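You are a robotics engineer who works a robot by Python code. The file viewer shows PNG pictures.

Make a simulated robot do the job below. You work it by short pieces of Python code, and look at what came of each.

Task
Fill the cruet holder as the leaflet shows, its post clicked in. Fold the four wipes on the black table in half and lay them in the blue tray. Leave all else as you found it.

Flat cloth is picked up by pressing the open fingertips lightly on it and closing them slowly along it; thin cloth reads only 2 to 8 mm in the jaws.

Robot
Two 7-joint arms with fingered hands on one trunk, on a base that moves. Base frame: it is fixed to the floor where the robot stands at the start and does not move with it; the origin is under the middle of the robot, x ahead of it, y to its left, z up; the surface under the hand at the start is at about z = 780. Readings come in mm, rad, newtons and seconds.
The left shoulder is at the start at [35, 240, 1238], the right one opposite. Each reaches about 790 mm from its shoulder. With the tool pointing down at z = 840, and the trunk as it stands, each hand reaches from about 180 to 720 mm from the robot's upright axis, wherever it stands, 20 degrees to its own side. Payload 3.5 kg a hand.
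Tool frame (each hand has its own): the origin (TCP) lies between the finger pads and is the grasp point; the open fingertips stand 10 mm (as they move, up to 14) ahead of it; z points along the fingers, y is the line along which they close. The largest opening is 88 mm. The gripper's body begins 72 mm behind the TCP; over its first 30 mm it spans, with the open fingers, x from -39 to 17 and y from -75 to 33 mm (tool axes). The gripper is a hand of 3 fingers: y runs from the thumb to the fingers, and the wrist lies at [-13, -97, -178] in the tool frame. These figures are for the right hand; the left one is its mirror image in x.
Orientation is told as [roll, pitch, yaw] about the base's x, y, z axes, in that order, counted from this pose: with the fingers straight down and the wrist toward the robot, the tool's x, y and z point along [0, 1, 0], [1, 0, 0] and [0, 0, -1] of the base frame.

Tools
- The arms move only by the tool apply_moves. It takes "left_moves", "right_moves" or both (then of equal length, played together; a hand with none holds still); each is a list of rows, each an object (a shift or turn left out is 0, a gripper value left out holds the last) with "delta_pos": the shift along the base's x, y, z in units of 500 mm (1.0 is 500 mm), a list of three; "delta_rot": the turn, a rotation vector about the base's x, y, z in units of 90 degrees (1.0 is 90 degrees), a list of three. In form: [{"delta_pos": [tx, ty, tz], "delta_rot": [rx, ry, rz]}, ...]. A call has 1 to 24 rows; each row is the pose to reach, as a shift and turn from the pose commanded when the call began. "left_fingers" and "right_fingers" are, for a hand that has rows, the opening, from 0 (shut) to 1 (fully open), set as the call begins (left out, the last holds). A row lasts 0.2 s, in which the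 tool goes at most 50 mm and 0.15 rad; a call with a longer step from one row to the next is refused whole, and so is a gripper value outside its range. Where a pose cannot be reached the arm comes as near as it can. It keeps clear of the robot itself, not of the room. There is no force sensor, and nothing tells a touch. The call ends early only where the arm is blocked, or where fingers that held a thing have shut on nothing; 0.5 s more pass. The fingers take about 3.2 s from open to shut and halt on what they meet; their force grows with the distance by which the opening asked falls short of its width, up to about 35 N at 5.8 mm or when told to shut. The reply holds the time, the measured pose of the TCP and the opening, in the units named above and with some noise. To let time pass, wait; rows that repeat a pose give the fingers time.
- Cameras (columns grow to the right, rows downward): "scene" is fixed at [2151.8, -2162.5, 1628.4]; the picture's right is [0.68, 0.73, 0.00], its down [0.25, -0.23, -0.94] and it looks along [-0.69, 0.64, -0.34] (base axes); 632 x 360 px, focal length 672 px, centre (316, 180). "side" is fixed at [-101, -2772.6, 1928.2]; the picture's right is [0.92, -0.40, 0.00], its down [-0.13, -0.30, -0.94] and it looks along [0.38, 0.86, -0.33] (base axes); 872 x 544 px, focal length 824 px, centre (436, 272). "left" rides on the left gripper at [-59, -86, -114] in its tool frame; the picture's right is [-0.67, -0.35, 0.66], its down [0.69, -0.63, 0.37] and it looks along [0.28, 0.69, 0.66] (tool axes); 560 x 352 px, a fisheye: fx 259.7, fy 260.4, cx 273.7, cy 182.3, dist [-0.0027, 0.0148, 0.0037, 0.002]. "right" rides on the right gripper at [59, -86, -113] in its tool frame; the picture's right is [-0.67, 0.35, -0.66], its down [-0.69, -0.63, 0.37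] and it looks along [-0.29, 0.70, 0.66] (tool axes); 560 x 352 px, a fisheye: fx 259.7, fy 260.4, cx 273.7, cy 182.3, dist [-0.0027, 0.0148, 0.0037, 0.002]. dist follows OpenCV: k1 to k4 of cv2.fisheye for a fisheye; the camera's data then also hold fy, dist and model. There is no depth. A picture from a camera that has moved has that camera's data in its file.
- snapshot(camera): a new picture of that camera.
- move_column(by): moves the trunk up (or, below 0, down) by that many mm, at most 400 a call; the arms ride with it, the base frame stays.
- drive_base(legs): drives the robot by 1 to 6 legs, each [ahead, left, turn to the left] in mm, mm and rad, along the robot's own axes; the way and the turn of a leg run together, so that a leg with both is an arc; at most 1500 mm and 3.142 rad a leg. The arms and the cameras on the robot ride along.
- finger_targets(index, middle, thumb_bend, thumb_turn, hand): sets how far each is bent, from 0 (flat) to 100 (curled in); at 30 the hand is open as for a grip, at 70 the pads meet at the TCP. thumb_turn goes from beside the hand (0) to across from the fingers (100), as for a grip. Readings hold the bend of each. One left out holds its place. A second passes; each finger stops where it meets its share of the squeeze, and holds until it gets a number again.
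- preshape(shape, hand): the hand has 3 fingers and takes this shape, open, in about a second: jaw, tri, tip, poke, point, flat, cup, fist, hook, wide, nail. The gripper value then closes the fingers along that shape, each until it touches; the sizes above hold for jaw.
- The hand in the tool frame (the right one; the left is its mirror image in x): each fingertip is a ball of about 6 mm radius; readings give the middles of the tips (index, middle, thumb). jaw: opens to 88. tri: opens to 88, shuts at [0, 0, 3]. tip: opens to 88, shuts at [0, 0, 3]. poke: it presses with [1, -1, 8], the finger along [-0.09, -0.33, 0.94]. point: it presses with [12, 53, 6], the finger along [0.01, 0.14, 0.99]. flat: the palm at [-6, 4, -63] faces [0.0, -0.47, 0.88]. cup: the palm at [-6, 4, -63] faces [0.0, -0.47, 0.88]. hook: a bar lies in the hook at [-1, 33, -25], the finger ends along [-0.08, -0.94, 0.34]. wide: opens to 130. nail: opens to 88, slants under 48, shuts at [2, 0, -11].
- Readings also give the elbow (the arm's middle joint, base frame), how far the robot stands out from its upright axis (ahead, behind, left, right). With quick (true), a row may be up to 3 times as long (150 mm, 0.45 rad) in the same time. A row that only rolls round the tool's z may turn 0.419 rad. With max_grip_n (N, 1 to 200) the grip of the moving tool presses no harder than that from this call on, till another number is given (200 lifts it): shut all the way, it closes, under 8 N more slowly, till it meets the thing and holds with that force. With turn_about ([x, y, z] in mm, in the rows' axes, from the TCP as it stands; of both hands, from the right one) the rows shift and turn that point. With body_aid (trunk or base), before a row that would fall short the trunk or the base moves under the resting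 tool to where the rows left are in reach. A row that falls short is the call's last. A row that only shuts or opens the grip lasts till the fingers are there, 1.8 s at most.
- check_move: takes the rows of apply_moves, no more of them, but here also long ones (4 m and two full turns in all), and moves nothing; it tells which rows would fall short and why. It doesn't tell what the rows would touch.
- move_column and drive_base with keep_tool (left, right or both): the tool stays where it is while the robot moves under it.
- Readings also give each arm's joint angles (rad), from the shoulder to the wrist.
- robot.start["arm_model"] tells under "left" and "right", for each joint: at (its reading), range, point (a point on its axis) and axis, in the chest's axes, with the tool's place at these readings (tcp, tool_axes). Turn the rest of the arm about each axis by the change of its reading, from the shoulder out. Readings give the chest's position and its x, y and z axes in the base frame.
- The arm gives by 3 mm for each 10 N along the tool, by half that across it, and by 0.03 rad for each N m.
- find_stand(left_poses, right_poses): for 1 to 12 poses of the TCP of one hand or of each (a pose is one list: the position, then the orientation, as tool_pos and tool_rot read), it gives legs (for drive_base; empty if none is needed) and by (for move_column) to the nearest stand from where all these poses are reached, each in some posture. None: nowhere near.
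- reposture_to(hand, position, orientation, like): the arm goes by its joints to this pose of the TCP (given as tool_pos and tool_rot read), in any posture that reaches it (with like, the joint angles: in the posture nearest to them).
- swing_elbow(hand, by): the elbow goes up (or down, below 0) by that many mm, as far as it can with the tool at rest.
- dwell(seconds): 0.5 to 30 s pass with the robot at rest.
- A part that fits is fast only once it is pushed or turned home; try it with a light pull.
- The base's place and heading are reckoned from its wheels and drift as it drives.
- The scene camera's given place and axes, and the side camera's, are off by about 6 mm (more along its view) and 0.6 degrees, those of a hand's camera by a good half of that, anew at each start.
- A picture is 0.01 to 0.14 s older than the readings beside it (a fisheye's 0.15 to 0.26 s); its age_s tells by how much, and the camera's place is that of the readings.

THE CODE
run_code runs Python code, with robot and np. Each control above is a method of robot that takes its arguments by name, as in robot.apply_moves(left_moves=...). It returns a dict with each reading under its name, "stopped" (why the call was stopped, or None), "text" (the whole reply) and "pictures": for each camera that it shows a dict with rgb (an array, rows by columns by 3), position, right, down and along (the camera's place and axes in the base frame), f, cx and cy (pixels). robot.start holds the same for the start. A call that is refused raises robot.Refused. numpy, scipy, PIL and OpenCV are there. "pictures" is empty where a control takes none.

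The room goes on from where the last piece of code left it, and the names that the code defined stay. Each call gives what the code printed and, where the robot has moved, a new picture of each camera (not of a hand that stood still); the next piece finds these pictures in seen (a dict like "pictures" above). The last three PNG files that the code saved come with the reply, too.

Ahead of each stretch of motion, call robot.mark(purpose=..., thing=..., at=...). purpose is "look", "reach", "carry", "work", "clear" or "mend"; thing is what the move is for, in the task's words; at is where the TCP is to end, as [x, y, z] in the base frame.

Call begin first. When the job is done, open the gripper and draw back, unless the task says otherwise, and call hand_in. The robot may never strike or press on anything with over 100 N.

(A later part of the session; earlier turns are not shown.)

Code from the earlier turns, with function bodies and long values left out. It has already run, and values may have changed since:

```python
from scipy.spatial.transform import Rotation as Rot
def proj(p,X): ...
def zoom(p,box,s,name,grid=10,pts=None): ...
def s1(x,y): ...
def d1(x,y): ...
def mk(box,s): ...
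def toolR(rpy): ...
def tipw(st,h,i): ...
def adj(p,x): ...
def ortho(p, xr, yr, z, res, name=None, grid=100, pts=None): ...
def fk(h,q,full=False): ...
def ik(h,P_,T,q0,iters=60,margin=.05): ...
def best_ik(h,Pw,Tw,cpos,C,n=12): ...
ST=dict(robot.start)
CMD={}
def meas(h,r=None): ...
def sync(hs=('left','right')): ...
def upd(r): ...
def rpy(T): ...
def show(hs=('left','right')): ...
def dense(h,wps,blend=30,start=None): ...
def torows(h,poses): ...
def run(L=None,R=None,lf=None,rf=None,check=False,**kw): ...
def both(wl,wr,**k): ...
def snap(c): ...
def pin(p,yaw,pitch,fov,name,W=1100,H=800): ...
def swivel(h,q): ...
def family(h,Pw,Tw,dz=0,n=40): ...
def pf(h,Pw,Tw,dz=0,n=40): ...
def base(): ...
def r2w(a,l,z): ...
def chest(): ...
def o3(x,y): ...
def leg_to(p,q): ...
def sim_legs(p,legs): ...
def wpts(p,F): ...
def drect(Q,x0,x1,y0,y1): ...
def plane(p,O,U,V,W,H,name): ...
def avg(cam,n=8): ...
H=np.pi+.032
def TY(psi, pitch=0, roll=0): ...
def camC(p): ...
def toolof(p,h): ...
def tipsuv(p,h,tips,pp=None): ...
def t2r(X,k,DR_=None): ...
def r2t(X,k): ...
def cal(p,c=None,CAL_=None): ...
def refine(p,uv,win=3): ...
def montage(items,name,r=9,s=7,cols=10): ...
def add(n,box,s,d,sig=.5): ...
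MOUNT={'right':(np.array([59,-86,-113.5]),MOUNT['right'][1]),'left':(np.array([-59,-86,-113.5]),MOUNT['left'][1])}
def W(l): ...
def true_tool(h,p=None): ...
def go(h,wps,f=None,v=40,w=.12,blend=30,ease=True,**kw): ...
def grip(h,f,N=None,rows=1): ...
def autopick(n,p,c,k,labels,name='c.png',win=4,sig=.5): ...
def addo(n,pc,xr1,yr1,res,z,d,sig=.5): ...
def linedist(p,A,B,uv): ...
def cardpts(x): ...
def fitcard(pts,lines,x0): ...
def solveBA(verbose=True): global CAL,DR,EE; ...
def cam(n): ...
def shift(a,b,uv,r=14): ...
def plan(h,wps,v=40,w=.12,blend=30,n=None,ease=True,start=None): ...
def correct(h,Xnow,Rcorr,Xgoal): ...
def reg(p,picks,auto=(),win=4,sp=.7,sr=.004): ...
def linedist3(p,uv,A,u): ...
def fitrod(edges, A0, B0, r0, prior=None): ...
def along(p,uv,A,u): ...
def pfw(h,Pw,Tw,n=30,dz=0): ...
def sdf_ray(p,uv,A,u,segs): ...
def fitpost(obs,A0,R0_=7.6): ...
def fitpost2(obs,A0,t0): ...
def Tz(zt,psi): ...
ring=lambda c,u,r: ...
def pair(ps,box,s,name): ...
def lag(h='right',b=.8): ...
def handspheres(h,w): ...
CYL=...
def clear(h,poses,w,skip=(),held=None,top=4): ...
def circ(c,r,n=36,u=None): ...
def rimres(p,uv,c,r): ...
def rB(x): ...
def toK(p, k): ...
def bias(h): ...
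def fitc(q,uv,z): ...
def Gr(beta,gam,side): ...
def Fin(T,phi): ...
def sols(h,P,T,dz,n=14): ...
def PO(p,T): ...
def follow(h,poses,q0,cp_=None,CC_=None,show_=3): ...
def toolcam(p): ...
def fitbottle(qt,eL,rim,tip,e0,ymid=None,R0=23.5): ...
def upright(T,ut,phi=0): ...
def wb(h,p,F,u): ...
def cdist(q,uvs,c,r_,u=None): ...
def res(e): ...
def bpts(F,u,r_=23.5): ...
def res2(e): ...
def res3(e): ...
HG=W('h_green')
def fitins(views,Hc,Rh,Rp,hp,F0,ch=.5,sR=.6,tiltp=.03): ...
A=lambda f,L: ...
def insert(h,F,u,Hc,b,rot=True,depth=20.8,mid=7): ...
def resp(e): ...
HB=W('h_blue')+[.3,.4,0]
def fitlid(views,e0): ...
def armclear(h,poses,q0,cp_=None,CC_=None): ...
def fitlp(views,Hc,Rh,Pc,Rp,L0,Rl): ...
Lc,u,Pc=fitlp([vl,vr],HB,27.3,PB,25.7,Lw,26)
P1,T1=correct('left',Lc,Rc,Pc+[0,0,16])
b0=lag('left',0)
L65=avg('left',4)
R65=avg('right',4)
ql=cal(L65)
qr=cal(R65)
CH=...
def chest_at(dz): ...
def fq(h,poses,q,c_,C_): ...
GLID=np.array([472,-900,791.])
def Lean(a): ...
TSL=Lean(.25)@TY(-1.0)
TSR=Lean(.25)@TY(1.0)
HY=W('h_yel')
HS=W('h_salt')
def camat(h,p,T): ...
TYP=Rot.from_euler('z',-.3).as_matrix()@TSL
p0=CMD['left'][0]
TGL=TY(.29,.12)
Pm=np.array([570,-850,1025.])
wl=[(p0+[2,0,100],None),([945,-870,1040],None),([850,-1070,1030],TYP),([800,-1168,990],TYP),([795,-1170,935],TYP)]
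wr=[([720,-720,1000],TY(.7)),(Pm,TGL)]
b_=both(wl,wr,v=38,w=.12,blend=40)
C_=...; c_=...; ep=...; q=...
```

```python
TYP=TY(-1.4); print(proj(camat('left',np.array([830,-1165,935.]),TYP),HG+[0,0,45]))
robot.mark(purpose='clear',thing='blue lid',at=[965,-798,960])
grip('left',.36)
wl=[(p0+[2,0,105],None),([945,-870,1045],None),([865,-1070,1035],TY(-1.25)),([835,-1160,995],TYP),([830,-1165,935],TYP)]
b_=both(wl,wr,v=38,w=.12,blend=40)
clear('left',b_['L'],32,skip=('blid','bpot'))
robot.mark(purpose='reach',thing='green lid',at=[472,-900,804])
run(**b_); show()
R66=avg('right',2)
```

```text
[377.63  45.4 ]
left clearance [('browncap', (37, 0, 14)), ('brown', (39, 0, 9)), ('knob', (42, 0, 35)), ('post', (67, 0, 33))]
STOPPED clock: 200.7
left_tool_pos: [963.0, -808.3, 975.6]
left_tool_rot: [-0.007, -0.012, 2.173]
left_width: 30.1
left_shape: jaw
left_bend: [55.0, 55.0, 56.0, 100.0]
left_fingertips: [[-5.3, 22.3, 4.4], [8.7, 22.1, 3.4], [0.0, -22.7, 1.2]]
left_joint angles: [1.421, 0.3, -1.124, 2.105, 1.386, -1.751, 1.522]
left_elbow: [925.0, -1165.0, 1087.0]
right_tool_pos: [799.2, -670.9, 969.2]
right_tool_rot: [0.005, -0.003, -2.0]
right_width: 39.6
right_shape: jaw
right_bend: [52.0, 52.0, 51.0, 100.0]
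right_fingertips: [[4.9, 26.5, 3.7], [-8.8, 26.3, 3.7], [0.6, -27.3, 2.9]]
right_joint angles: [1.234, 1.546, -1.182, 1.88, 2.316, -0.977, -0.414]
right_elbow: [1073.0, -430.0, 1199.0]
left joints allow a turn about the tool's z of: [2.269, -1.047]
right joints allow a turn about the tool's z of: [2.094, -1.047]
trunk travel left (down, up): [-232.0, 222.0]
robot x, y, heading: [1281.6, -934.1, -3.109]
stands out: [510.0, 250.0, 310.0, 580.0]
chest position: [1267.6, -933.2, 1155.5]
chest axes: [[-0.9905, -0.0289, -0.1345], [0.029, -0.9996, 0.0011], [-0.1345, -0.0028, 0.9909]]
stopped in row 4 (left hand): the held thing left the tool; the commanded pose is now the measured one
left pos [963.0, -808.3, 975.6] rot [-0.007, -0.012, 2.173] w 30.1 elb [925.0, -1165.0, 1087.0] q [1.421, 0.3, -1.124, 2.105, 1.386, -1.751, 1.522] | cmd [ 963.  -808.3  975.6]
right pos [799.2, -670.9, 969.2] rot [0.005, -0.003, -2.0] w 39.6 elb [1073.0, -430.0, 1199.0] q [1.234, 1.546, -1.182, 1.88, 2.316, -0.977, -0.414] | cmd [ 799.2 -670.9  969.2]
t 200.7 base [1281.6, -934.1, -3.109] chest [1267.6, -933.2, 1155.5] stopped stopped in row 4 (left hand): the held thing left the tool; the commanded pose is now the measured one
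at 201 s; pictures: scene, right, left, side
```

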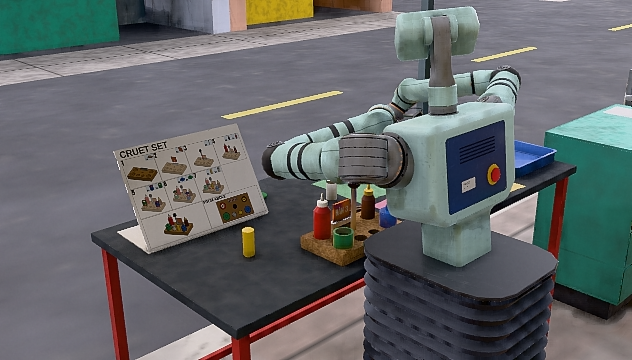

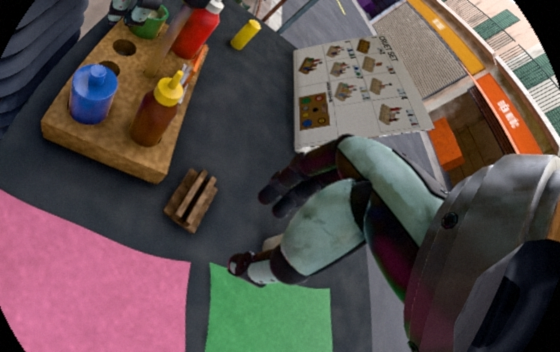

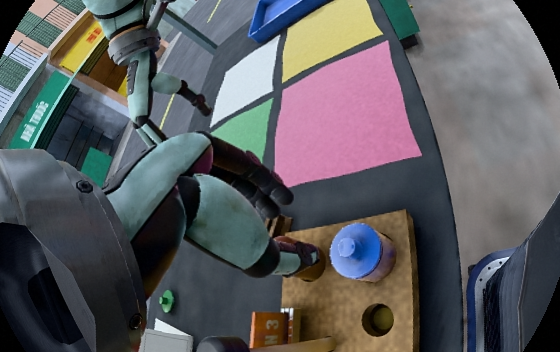

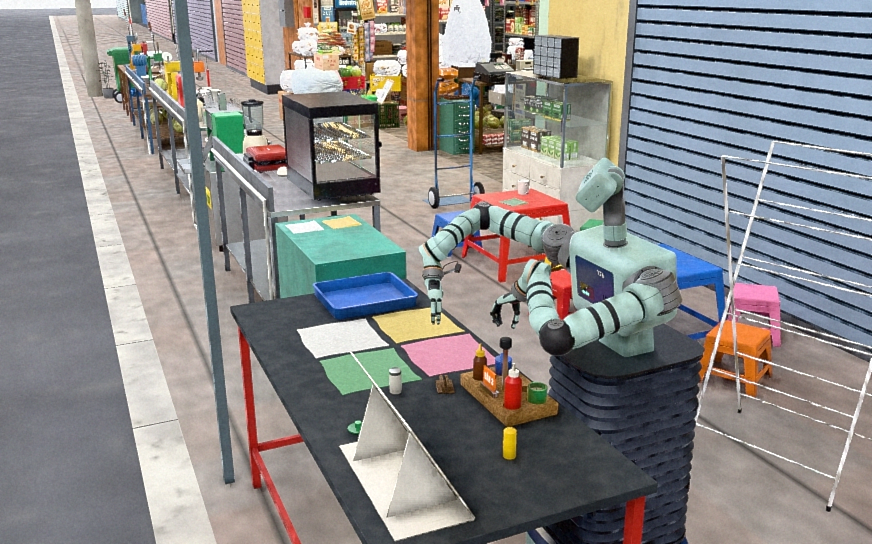

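```python
wl=[([945,-870,1045],None),([865,-1070,1035],TY(-1.25)),([835,-1160,995],TYP),([830,-1165,935],TYP)]
wr=[([720,-725,1000],TY(.7)),(Pm,TGL)]
b_=both(wl,wr,v=38,w=.12,blend=40)
clear('left',b_['L'],32)
run(**b_,lf=.6)
r=upd(robot.move_column(by=-150,keep_tool='left')); print(r['stopped']); show(); print(chest(),ST['trunk travel left (down, up)'])
R66=avg('right',4)
```

```text
left clearance [('knob', (51, 1, 18)), ('browncap', (70, 0, 9)), ('yellow', (71, 13, 9)), ('post', (77, 0, 18))]
None
left pos [830.6, -1166.2, 936.4] rot [0.004, -0.005, 1.772] w 52.2 elb [1015.0, -1444.0, 974.0] q [1.133, 1.41, -0.178, 2.068, 2.599, -1.775, 0.159] | cmd [  830. -1165.   935.]
right pos [571.1, -850.9, 876.4] rot [0.0, -0.119, -2.815] w 39.6 elb [857.0, -582.0, 979.0] q [1.684, 0.902, -0.948, 1.527, 1.433, -1.431, 1.117] | cmd [ 570. -850. 1025.]
t 207.2 base [1281.6, -934.1, -3.109] chest [1198.8, -937.1, 987.1] stopped None
(array([1198.8, -937.1,  987.1]), array([[-0.93,  0.03, -0.36],
       [-0.03, -1.  , -0.01],
       [-0.36, -0.  ,  0.93]])) [-82.0, 372.0]
at 207 s; pictures: scene, right, left, side
```

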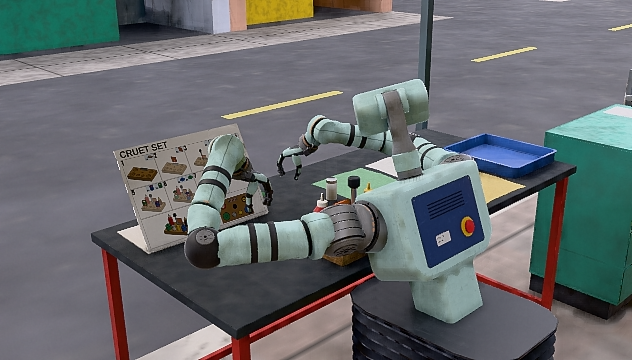

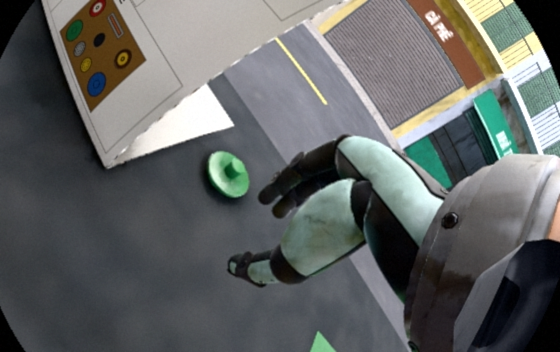

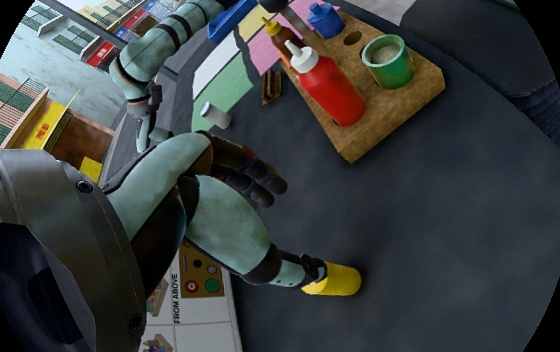

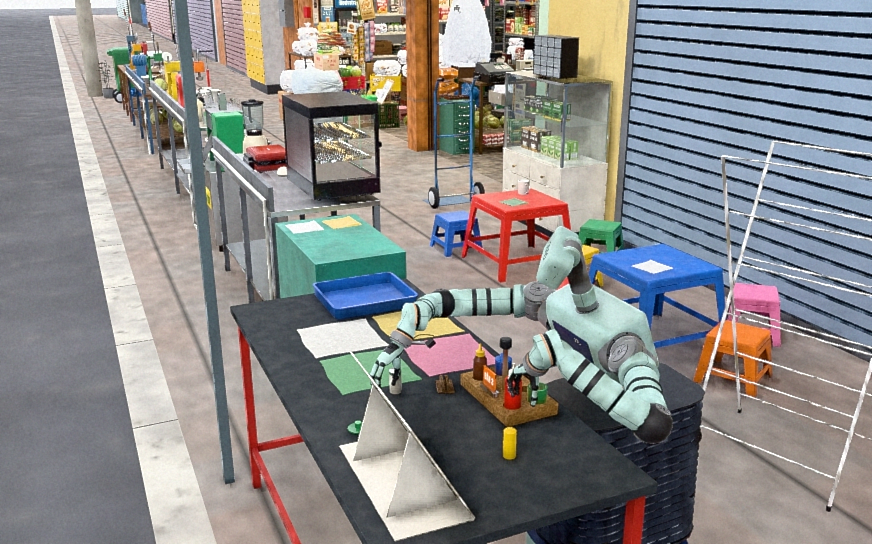

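```python
CH[-240]=(chest()[0],.37); cp,CC=chest()
CMD['right']=(CMD['right'][0]+[0,0,-149.5],CMD['right'][1])
p2=plan('right',[(GLID+[6,2,72],TGL),(GLID+[0,0,52],TGL)],v=22,blend=15)
p3=p2+[(GLID+[0,0,13.5],TGL)]
armclear('right',p3,ST['right_joint angles']); clear('right',p3,40)
run(R=p2); show(['right'])
R67=avg('right',5); qr=cal(R67)
zoom(qr,(170,195,280,305),9,'a.png',pts=proj(qr,np.r_[circ(GLID,28,24),circ(GLID+[0,0,17.2],8.5,16)]))
```

```text
right arm [('browncap', (28, 8, 6)), ('brown', (49, 8, 6)), ('blid', (64, 8, 4)), ('bpot', (70, 8, 4))] elbow [ 829. -709.  955.] [ 1.75  0.48 -0.98  0.74  1.31 -1.08  0.66]
right clearance [('leaflet', (43, 5, 28)), ('salt', (106, 0, 22)), ('card', (176, 0, 38)), ('browncap', (178, 0, 37))]
right pos [471.9, -900.7, 842.7] rot [-0.003, -0.122, -2.824] w 39.6 elb [831.0, -707.0, 975.0] q [1.81, 0.494, -0.948, 0.75, 1.34, -1.169, 0.688] | cmd [ 472. -900.  843.]
t 209.7 base [1281.6, -934.1, -3.109] chest [1198.3, -937.5, 987.0] stopped None
at 210 s; pictures: scene, right, side, a.png
```

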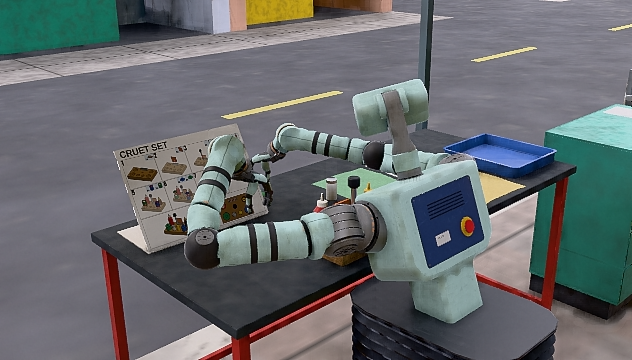

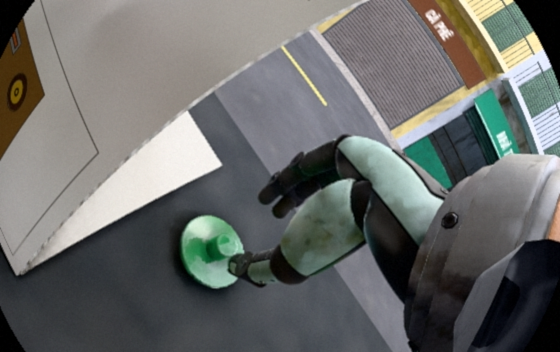

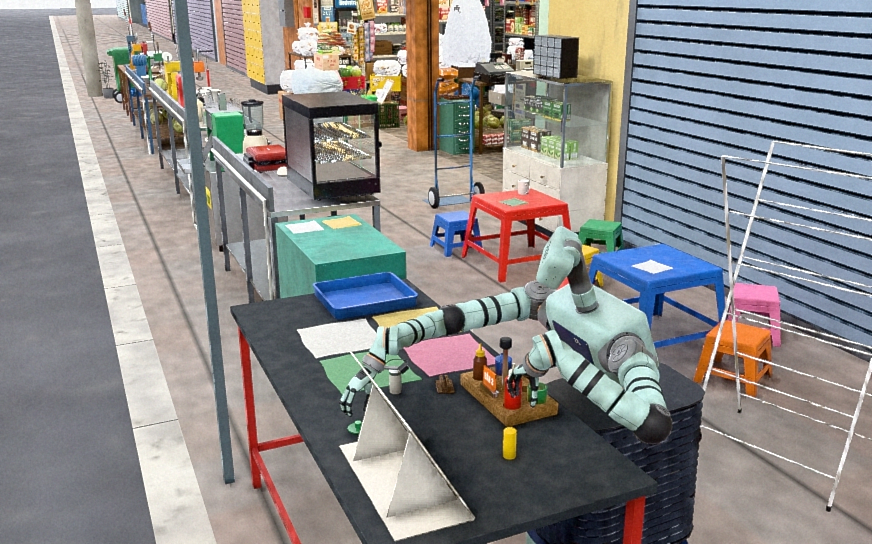

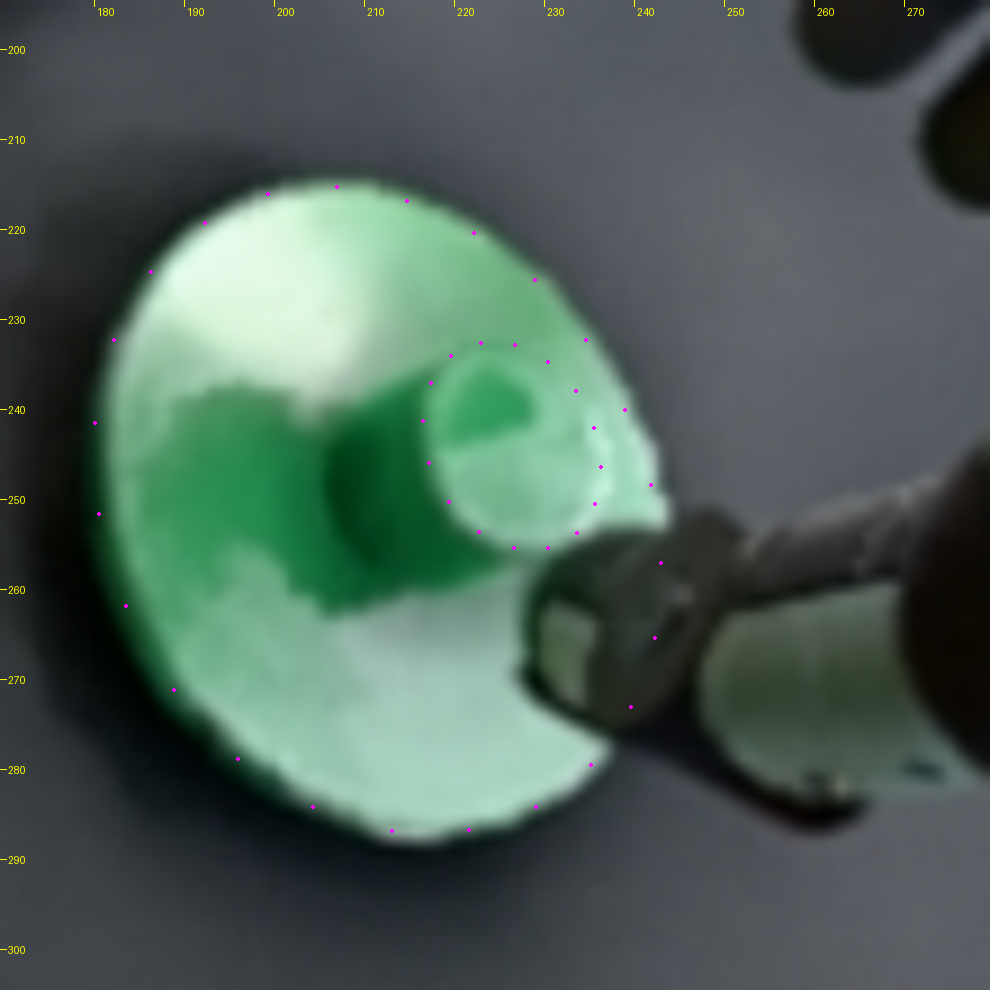

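```python
o,T=true_tool('right',R67); bR=o-CMD['right'][0]; print(bR)
GLID=GLID+[-.5,.1,0]
Pl=GLID+[0,0,14]+1.3*TGL[:,0]-bR-1.0*np.array([*TGL[:2,1],0])*-1*0
go('right',[(Pl,TGL)],f=.36,v=14); print(lag('right',0))
grip('right',0,N=5); show(['right']); print(ST['right_fingertips'],ST['right_bend'])
R68=avg('right',4); qr=cal(R68)
zoom(qr,(200,170,320,290),8,'a.png',pts=proj(qr,np.r_[circ(GLID,28,24),circ(GLID+[0,0,17.2],8.5,16)]))
```

```text
[-0.76 -0.04 -0.17]
-0.2
right pos [472.8, -901.6, 805.3] rot [-0.003, -0.122, -2.824] w 9.2 elb [833.0, -706.0, 956.0] q [1.752, 0.476, -0.962, 0.756, 1.286, -1.101, 0.686] | cmd [ 472.67 -901.1   805.17]
t 212.5 base [1281.6, -934.1, -3.109] chest [1198.5, -937.5, 987.1] stopped None
[[5.8, 9.8, 4.4], [-9.5, 9.2, 2.4], [0.1, -13.9, 3.1]] [65.0, 67.0, 64.0, 100.0]
at 213 s; pictures: scene, right, side, a.png
```

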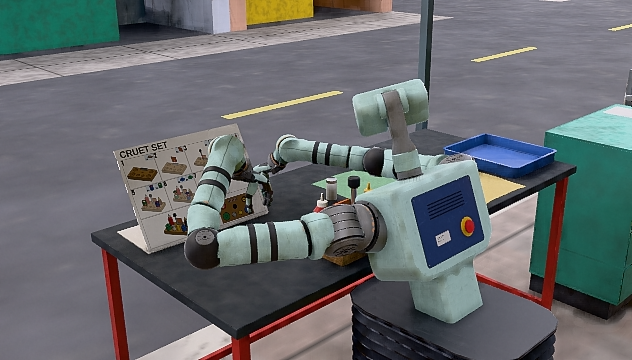

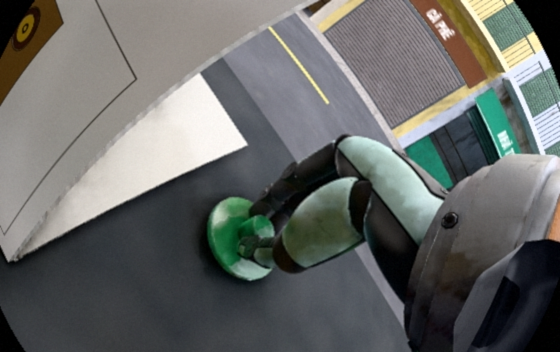

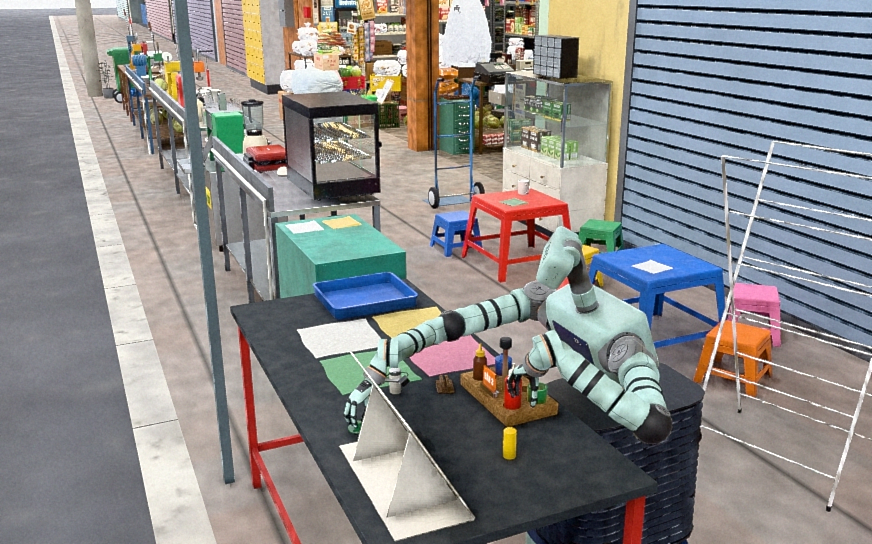

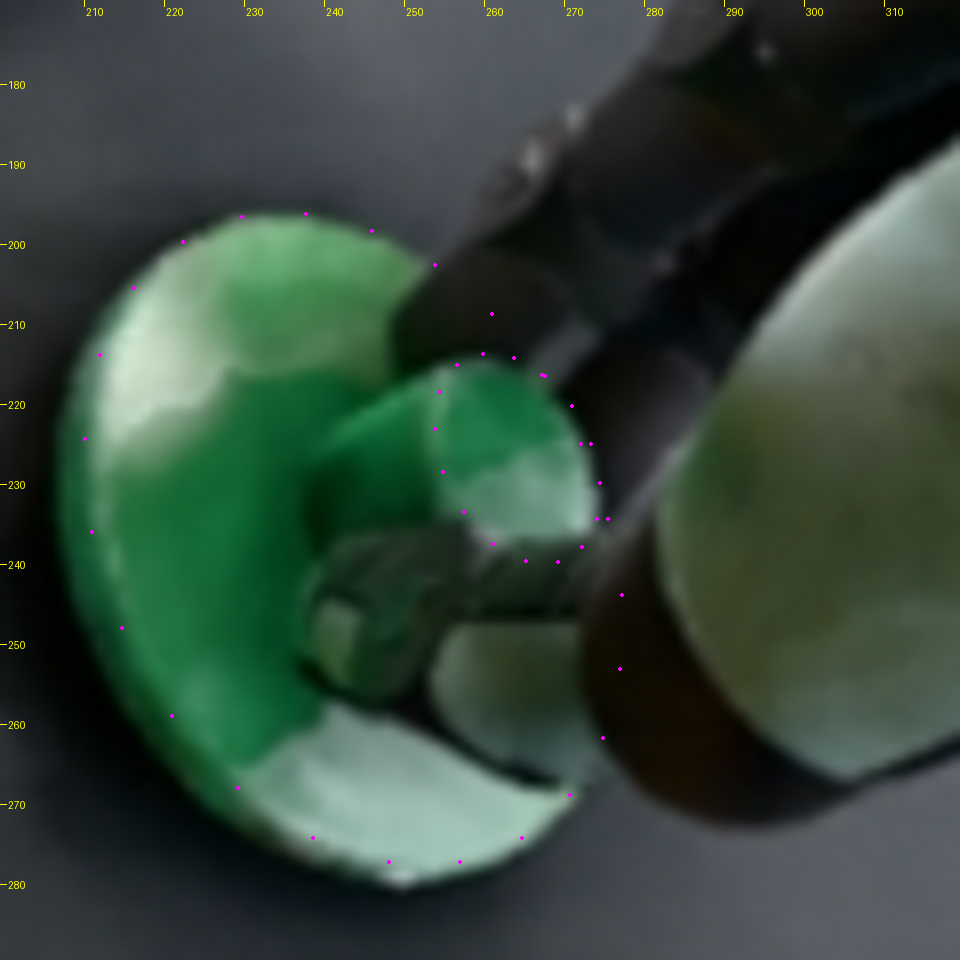

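```python
o,T=true_tool('right',R68); Lg_t=T.T@(GLID+[.4,.3,0]-o); ulg_t=T.T@np.array([0,0,1.]); print(Lg_t,ulg_t)
robot.mark(purpose='carry',thing='green lid',at=[970,-989,873])
pl=plan('right',[(Pl+[5,2,35],TGL),([620,-862,850],TGL)],v=24,blend=25)
clear('right',pl,9,held=(28,36))
run(R=pl)
r=upd(robot.move_column(by=200,keep_tool='left')); print(r['stopped']); show(); print(chest(),ST['trunk travel left (down, up)'],ST['right_fingertips'])
R69=avg('right',4); pair([R68,R69],(195,170,325,295),4,'a.png')
```

```text
[-1.42 -1.81 14.18] [-0.    0.12 -0.99]
right clearance [('leaflet', (45, 1, 28)), ('salt', (91, 9, 39)), ('card', (112, 9, 38)), ('browncap', (114, 9, 37))]
None
left pos [830.1, -1166.4, 933.8] rot [0.002, -0.005, 1.772] w 52.2 elb [1093.0, -1389.0, 1054.0] q [0.604, 0.892, -0.391, 1.747, 2.004, -1.644, -0.314] | cmd [  830. -1165.   935.]
right pos [619.6, -863.1, 1048.7] rot [0.002, -0.12, -2.822] w 10.6 elb [934.0, -616.0, 1163.0] q [1.312, 0.637, -0.881, 1.306, 1.253, -1.332, 0.972] | cmd [ 620. -862.  850.]
t 219.1 base [1281.6, -934.1, -3.109] chest [1282.7, -934.8, 1206.7] stopped None
(array([1282.7, -934.8, 1206.7]), array([[-1.  ,  0.03, -0.08],
       [-0.03, -1.  , -0.  ],
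       [-0.08, -0.  ,  1.  ]])) [-282.0, 172.0] [[4.6, 9.9, 3.0], [-9.9, 8.5, 2.8], [0.1, -13.9, 3.1]]
at 219 s; pictures: scene, right, side, a.png
```

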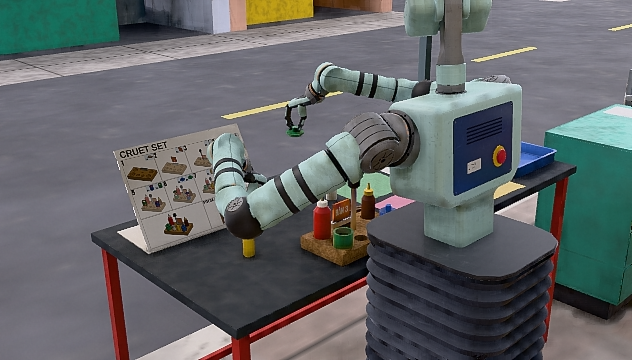

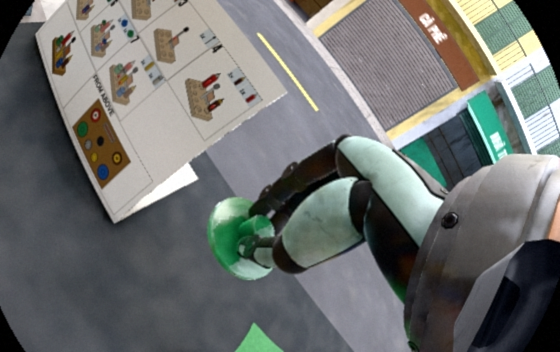

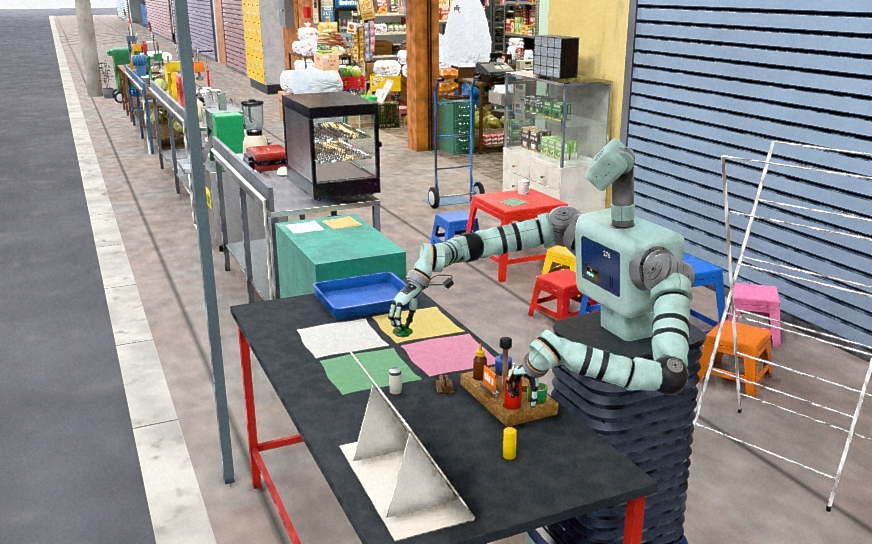

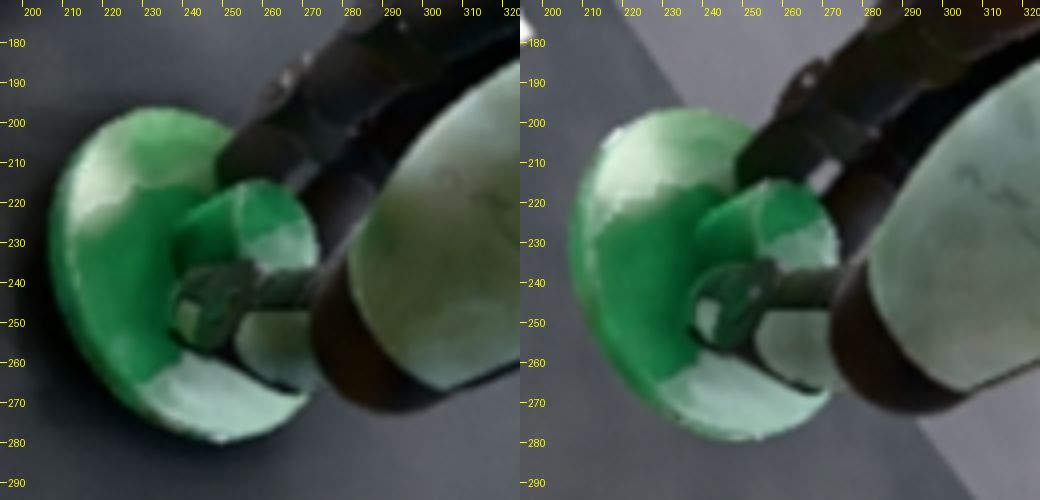

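```python
CH[-40]=(chest()[0],.085); cp,CC=chest()
CMD['right']=(CMD['right'][0]+[0,0,198.5],CMD['right'][1])
PGt=np.array([HG[0]+.3,HG[1]-.3,856.3]); TG2=TY(1.0,.12); Pp=PGt+[0,0,19]-TG2@Lg_t-np.array([0,-.3,.6])
pl=plan('right',[([900,-965,1040],TY(.85,.12)),([Pp[0]+3,Pp[1],1000],TG2),(Pp,TG2)],v=34,w=.1,blend=45)
print(len(pl),Pp); clear('right',pl,9,held=(28,36),skip=('glid',),top=5); armclear('right',pl,ST['right_joint angles'])
run(R=pl); show(['right'])
R70=avg('right',6); L70=avg('left',6); ql=cal(L70); qr=cal(R70)
Lw,uw=wb('right',R70,Lg_t,ulg_t); print(Lw,uw,PGt)
zoom(qr,(170,175,300,305),7,'a.png',pts=proj(qr,np.r_[circ(Lw,28,24,uw),circ(PGt,27.8,24),circ(HG,29.3,24)]))
zoom(ql,(340,10,430,100),11,'b.png',pts=proj(ql,np.r_[circ(Lw,28,24,uw),circ(PGt,27.8,24),circ(HG,29.3,24)]))
```

```text
17 [ 970.74 -989.61  888.99]
right clearance [('gpot', (-6, 16, 40)), ('red', (29, 15, 40)), ('redcap', (37, 16, 14)), ('knob', (38, 16, 35)), ('post', (60, 16, 33))]
right arm [('knob', (70, 16, 15)), ('post', (99, 16, 15)), ('browncap', (119, 16, 12)), ('blid', (124, 16, 12))] elbow [1004. -597. 1028.] [ 0.85  0.58 -1.26  2.22  0.78 -1.34  1.12]
right pos [970.8, -990.2, 890.4] rot [-0.002, -0.117, -2.11] w 9.9 elb [1004.0, -597.0, 1029.0] q [0.86, 0.569, -1.258, 2.217, 0.789, -1.353, 1.136] | cmd [ 970.74 -989.61  888.99]
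t 223.0 base [1281.6, -934.1, -3.109] chest [1283.9, -935.0, 1207.1] stopped None
[ 969.13 -988.89  876.23] [-0. -0.  1.] [ 969.57 -989.09  856.3 ]
at 223 s; pictures: scene, right, side, a.png, b.png
```

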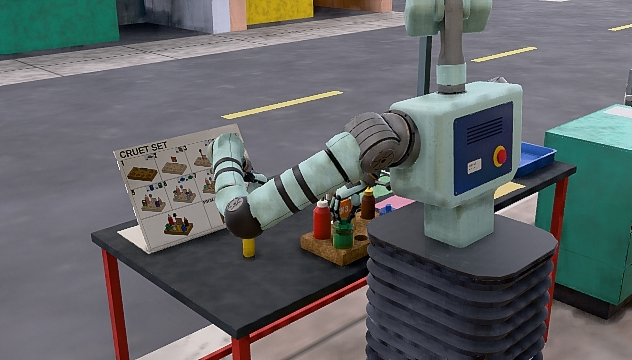

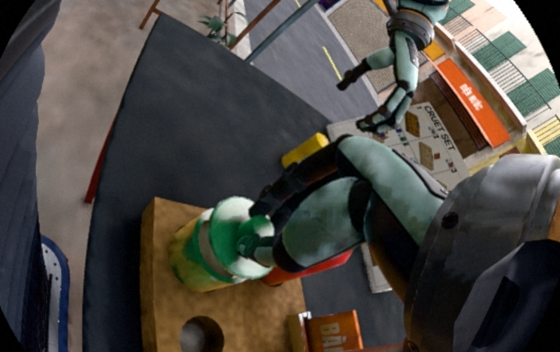

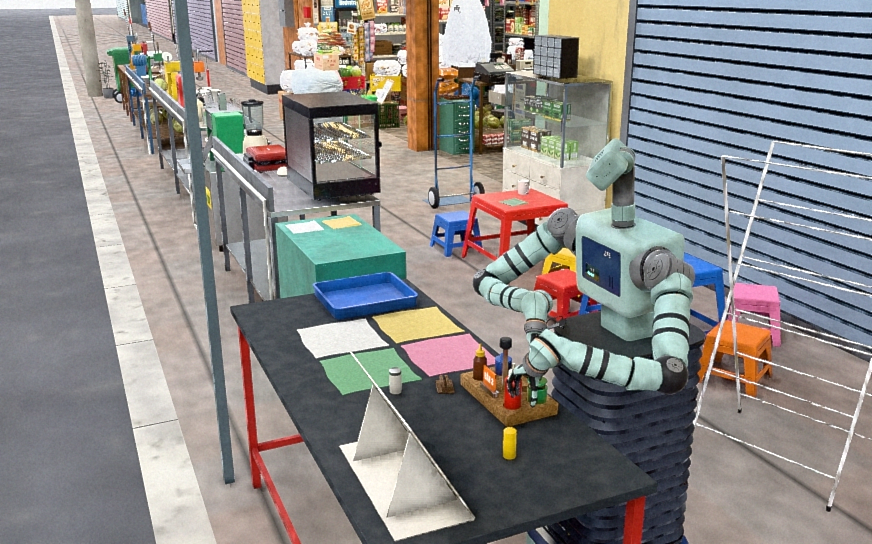

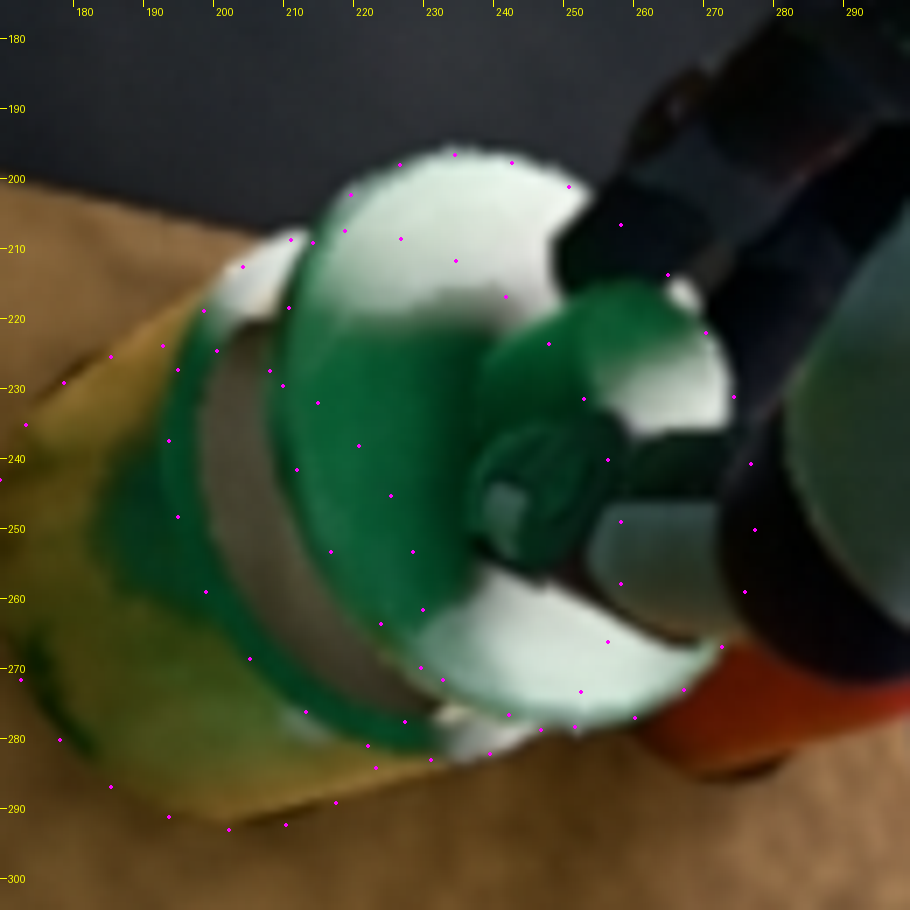

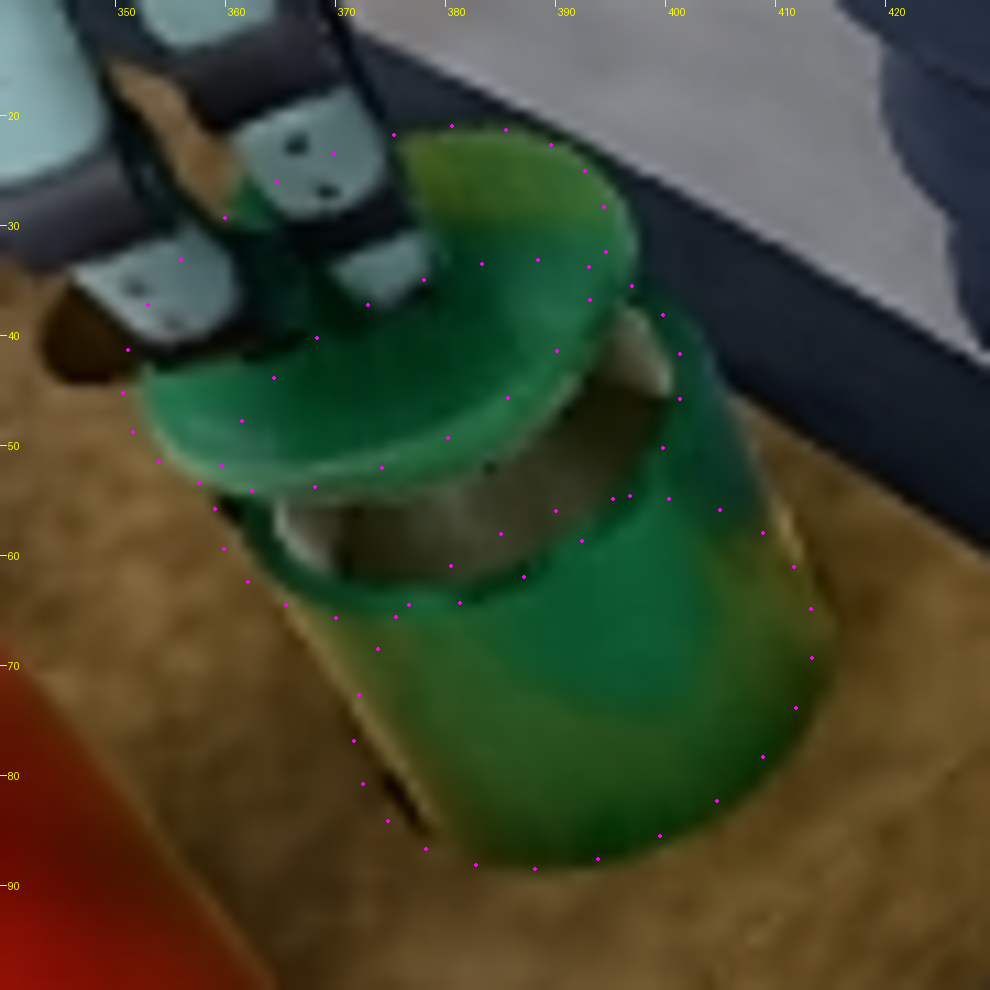

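```python
a=mk((170,175,300,305),7); b=mk((340,10,430,100),11)
vr=dict(q=qr,s=.6,hole=A(a,[(90,350),(40,400),(20,650),(75,750),(140,803),(220,824),(300,812)]),rim=A(a,[(300,230),(230,262),(178,345),(161,440),(185,560),(245,670),(340,743),(450,763),(520,742)]),
  inner=A(a,[(225,338),(198,430),(218,545),(280,650),(370,706)]),plate=A(a,[(460,148),(380,172),(580,185),(700,675),(620,722),(293,400),(310,500),(380,622)]),under=A(a,[(266,400),(280,510),(345,625)]))
vl=dict(q=ql,hole=A(b,[(385,790),(440,848),(540,872),(660,848),(770,778),(830,690),(836,620)]),rim=A(b,[(245,550),(310,610),(420,618),(540,578),(640,500),(695,410),(695,335)]),
  inner=A(b,[(278,515),(320,572),(410,585),(520,558),(615,490),(668,410),(660,340)]),plate=A(b,[(420,135),(510,130),(595,168),(634,240),(142,400),(190,462),(300,473),(440,440),(555,365)]))
Lc,u,Pc=fitlp([vr,vl],HG,29.3,PGt,27.8,Lw,28)
if np.hypot(*(Pc-Lc)[:2])<2.5:
    P1,T1=correct('right',Lc,np.eye(3),Pc+[0,0,14]); b0=lag('right',0)
    go('right',[(P1,T1),(P1-[0,0,11.3],T1)],v=3.5,blend=1); show(['right']); print(b0,lag('right',b0))
    R71=avg('right',4); L71=avg('left',4)
    zoom(R71,(170,175,300,305),7,'a.png'); zoom(L71,(340,10,430,100),11,'b.png')
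```

```text
lid [ 969.21 -988.17  876.74] tilt [12.27 13.39] pot [ 970.24 -988.16  855.83] to go [  1.03   0.   -20.91] rms 0.74 max 2.4
  cam [-0.3   0.23 -0.72] [ 2.35  1.87 -0.37]
  cam [-0.88  0.39  0.28] [3.41 0.23 2.71]
right pos [972.5, -990.5, 873.4] rot [0.0, -0.117, -2.108] w 9.9 elb [1011.0, -596.0, 1021.0] q [0.827, 0.562, -1.279, 2.183, 0.737, -1.307, 1.11] | cmd [ 971.77 -989.6   870.78]
t 224.9 base [1281.6, -934.1, -3.109] chest [1284.4, -934.8, 1207.1] stopped None
1.4 1.2
at 225 s; pictures: scene, right, side, a.png, b.png
```

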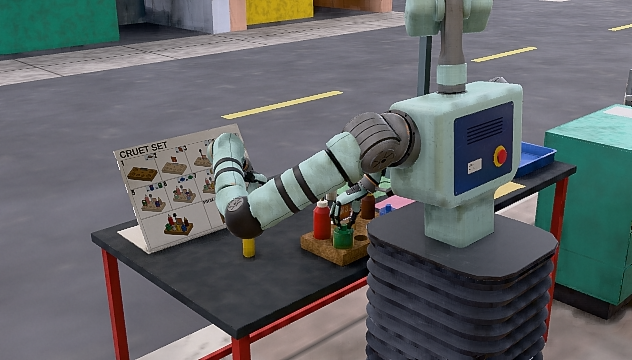

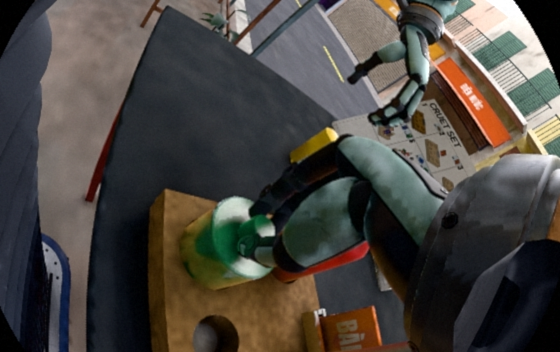

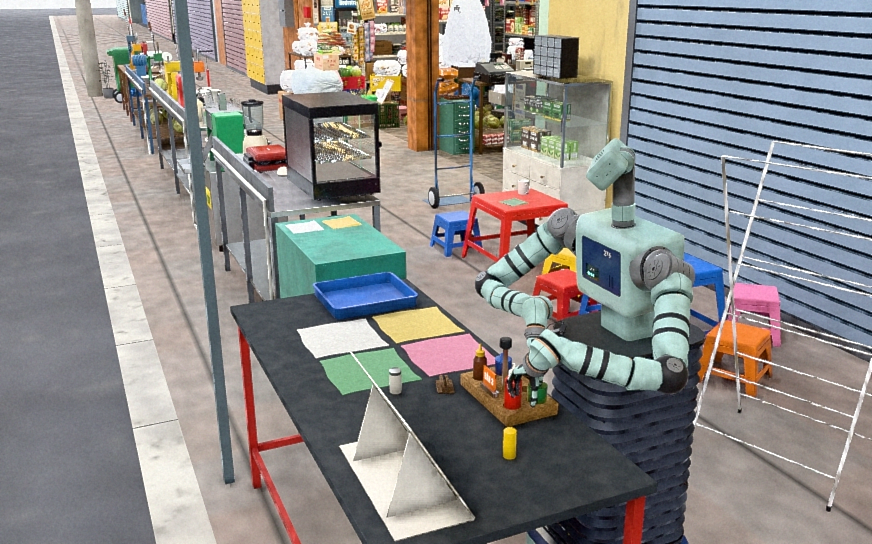

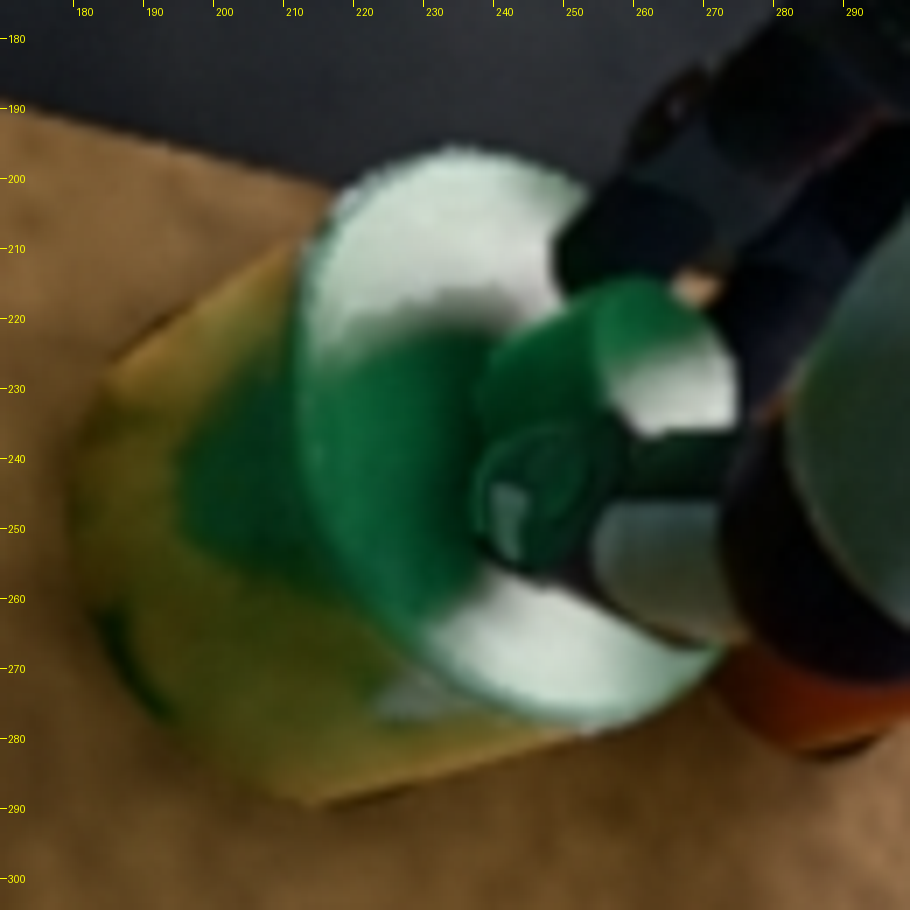

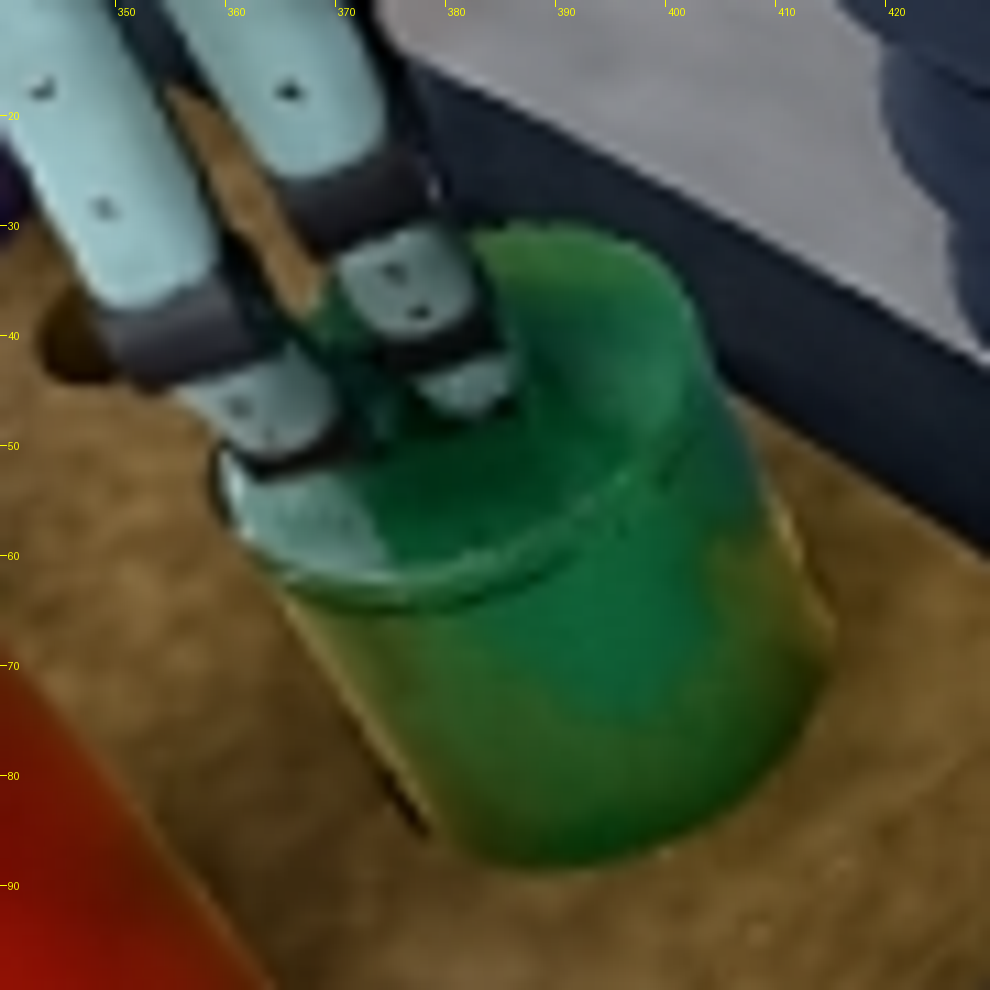

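```python
robot.mark(purpose='clear',thing='green lid',at=[972,-990,980])
grip('right',.58)
Rz=lambda a_:Rot.from_euler('z',a_).as_matrix()
TSR=Lean(.2)@TY(1.0); TSL=Lean(.2)@TY(-1.0); TS=Rz(-.45)@TSR
SA=np.array([641.4,-727.0,852.]); p0=CMD['right'][0]
pl=plan('right',[(p0+[0,0,110],None),([930,-930,1040],TY(.95,.1)),([700,-760,990],TS),(SA-TS[:,2]*90,TS),(SA-TS[:,2]*42,TS)],v=38,w=.12,blend=40)
clear('right',pl,51,skip=('glid',),top=5); armclear('right',pl,ST['right_joint angles'])
robot.mark(purpose='reach',thing='salt shaker',at=[641,-727,847])
run(R=pl); show(['right'])
R72=avg('right',5); qr=cal(R72)
zoom(qr,(170,185,290,305),8,'a.png',pts=proj(qr,np.r_[circ(SA,17,24),circ([*SA[:2],780],17,24)]))
```

```text
right clearance [('gpot', (20, 0, 18)), ('red', (30, 0, 10)), ('salt', (31, 17, 18)), ('redcap', (35, 0, 14)), ('knob', (41, 0, 35))]
right arm [('knob', (74, 0, 15)), ('post', (102, 0, 15)), ('browncap', (122, 0, 12)), ('blid', (128, 0, 12))] elbow [1000. -535. 1092.] [ 0.92  0.83 -0.88  1.36  1.16 -0.88  0.33]
right pos [649.4, -730.3, 894.7] rot [-0.168, -0.105, -2.55] w 52.7 elb [1001.0, -530.0, 1094.0] q [0.929, 0.843, -0.881, 1.382, 1.161, -0.894, 0.354] | cmd [ 649.03 -730.39  893.16]
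t 230.7 base [1281.6, -934.1, -3.109] chest [1283.4, -934.2, 1207.1] stopped None
at 231 s; pictures: scene, right, side, a.png
```

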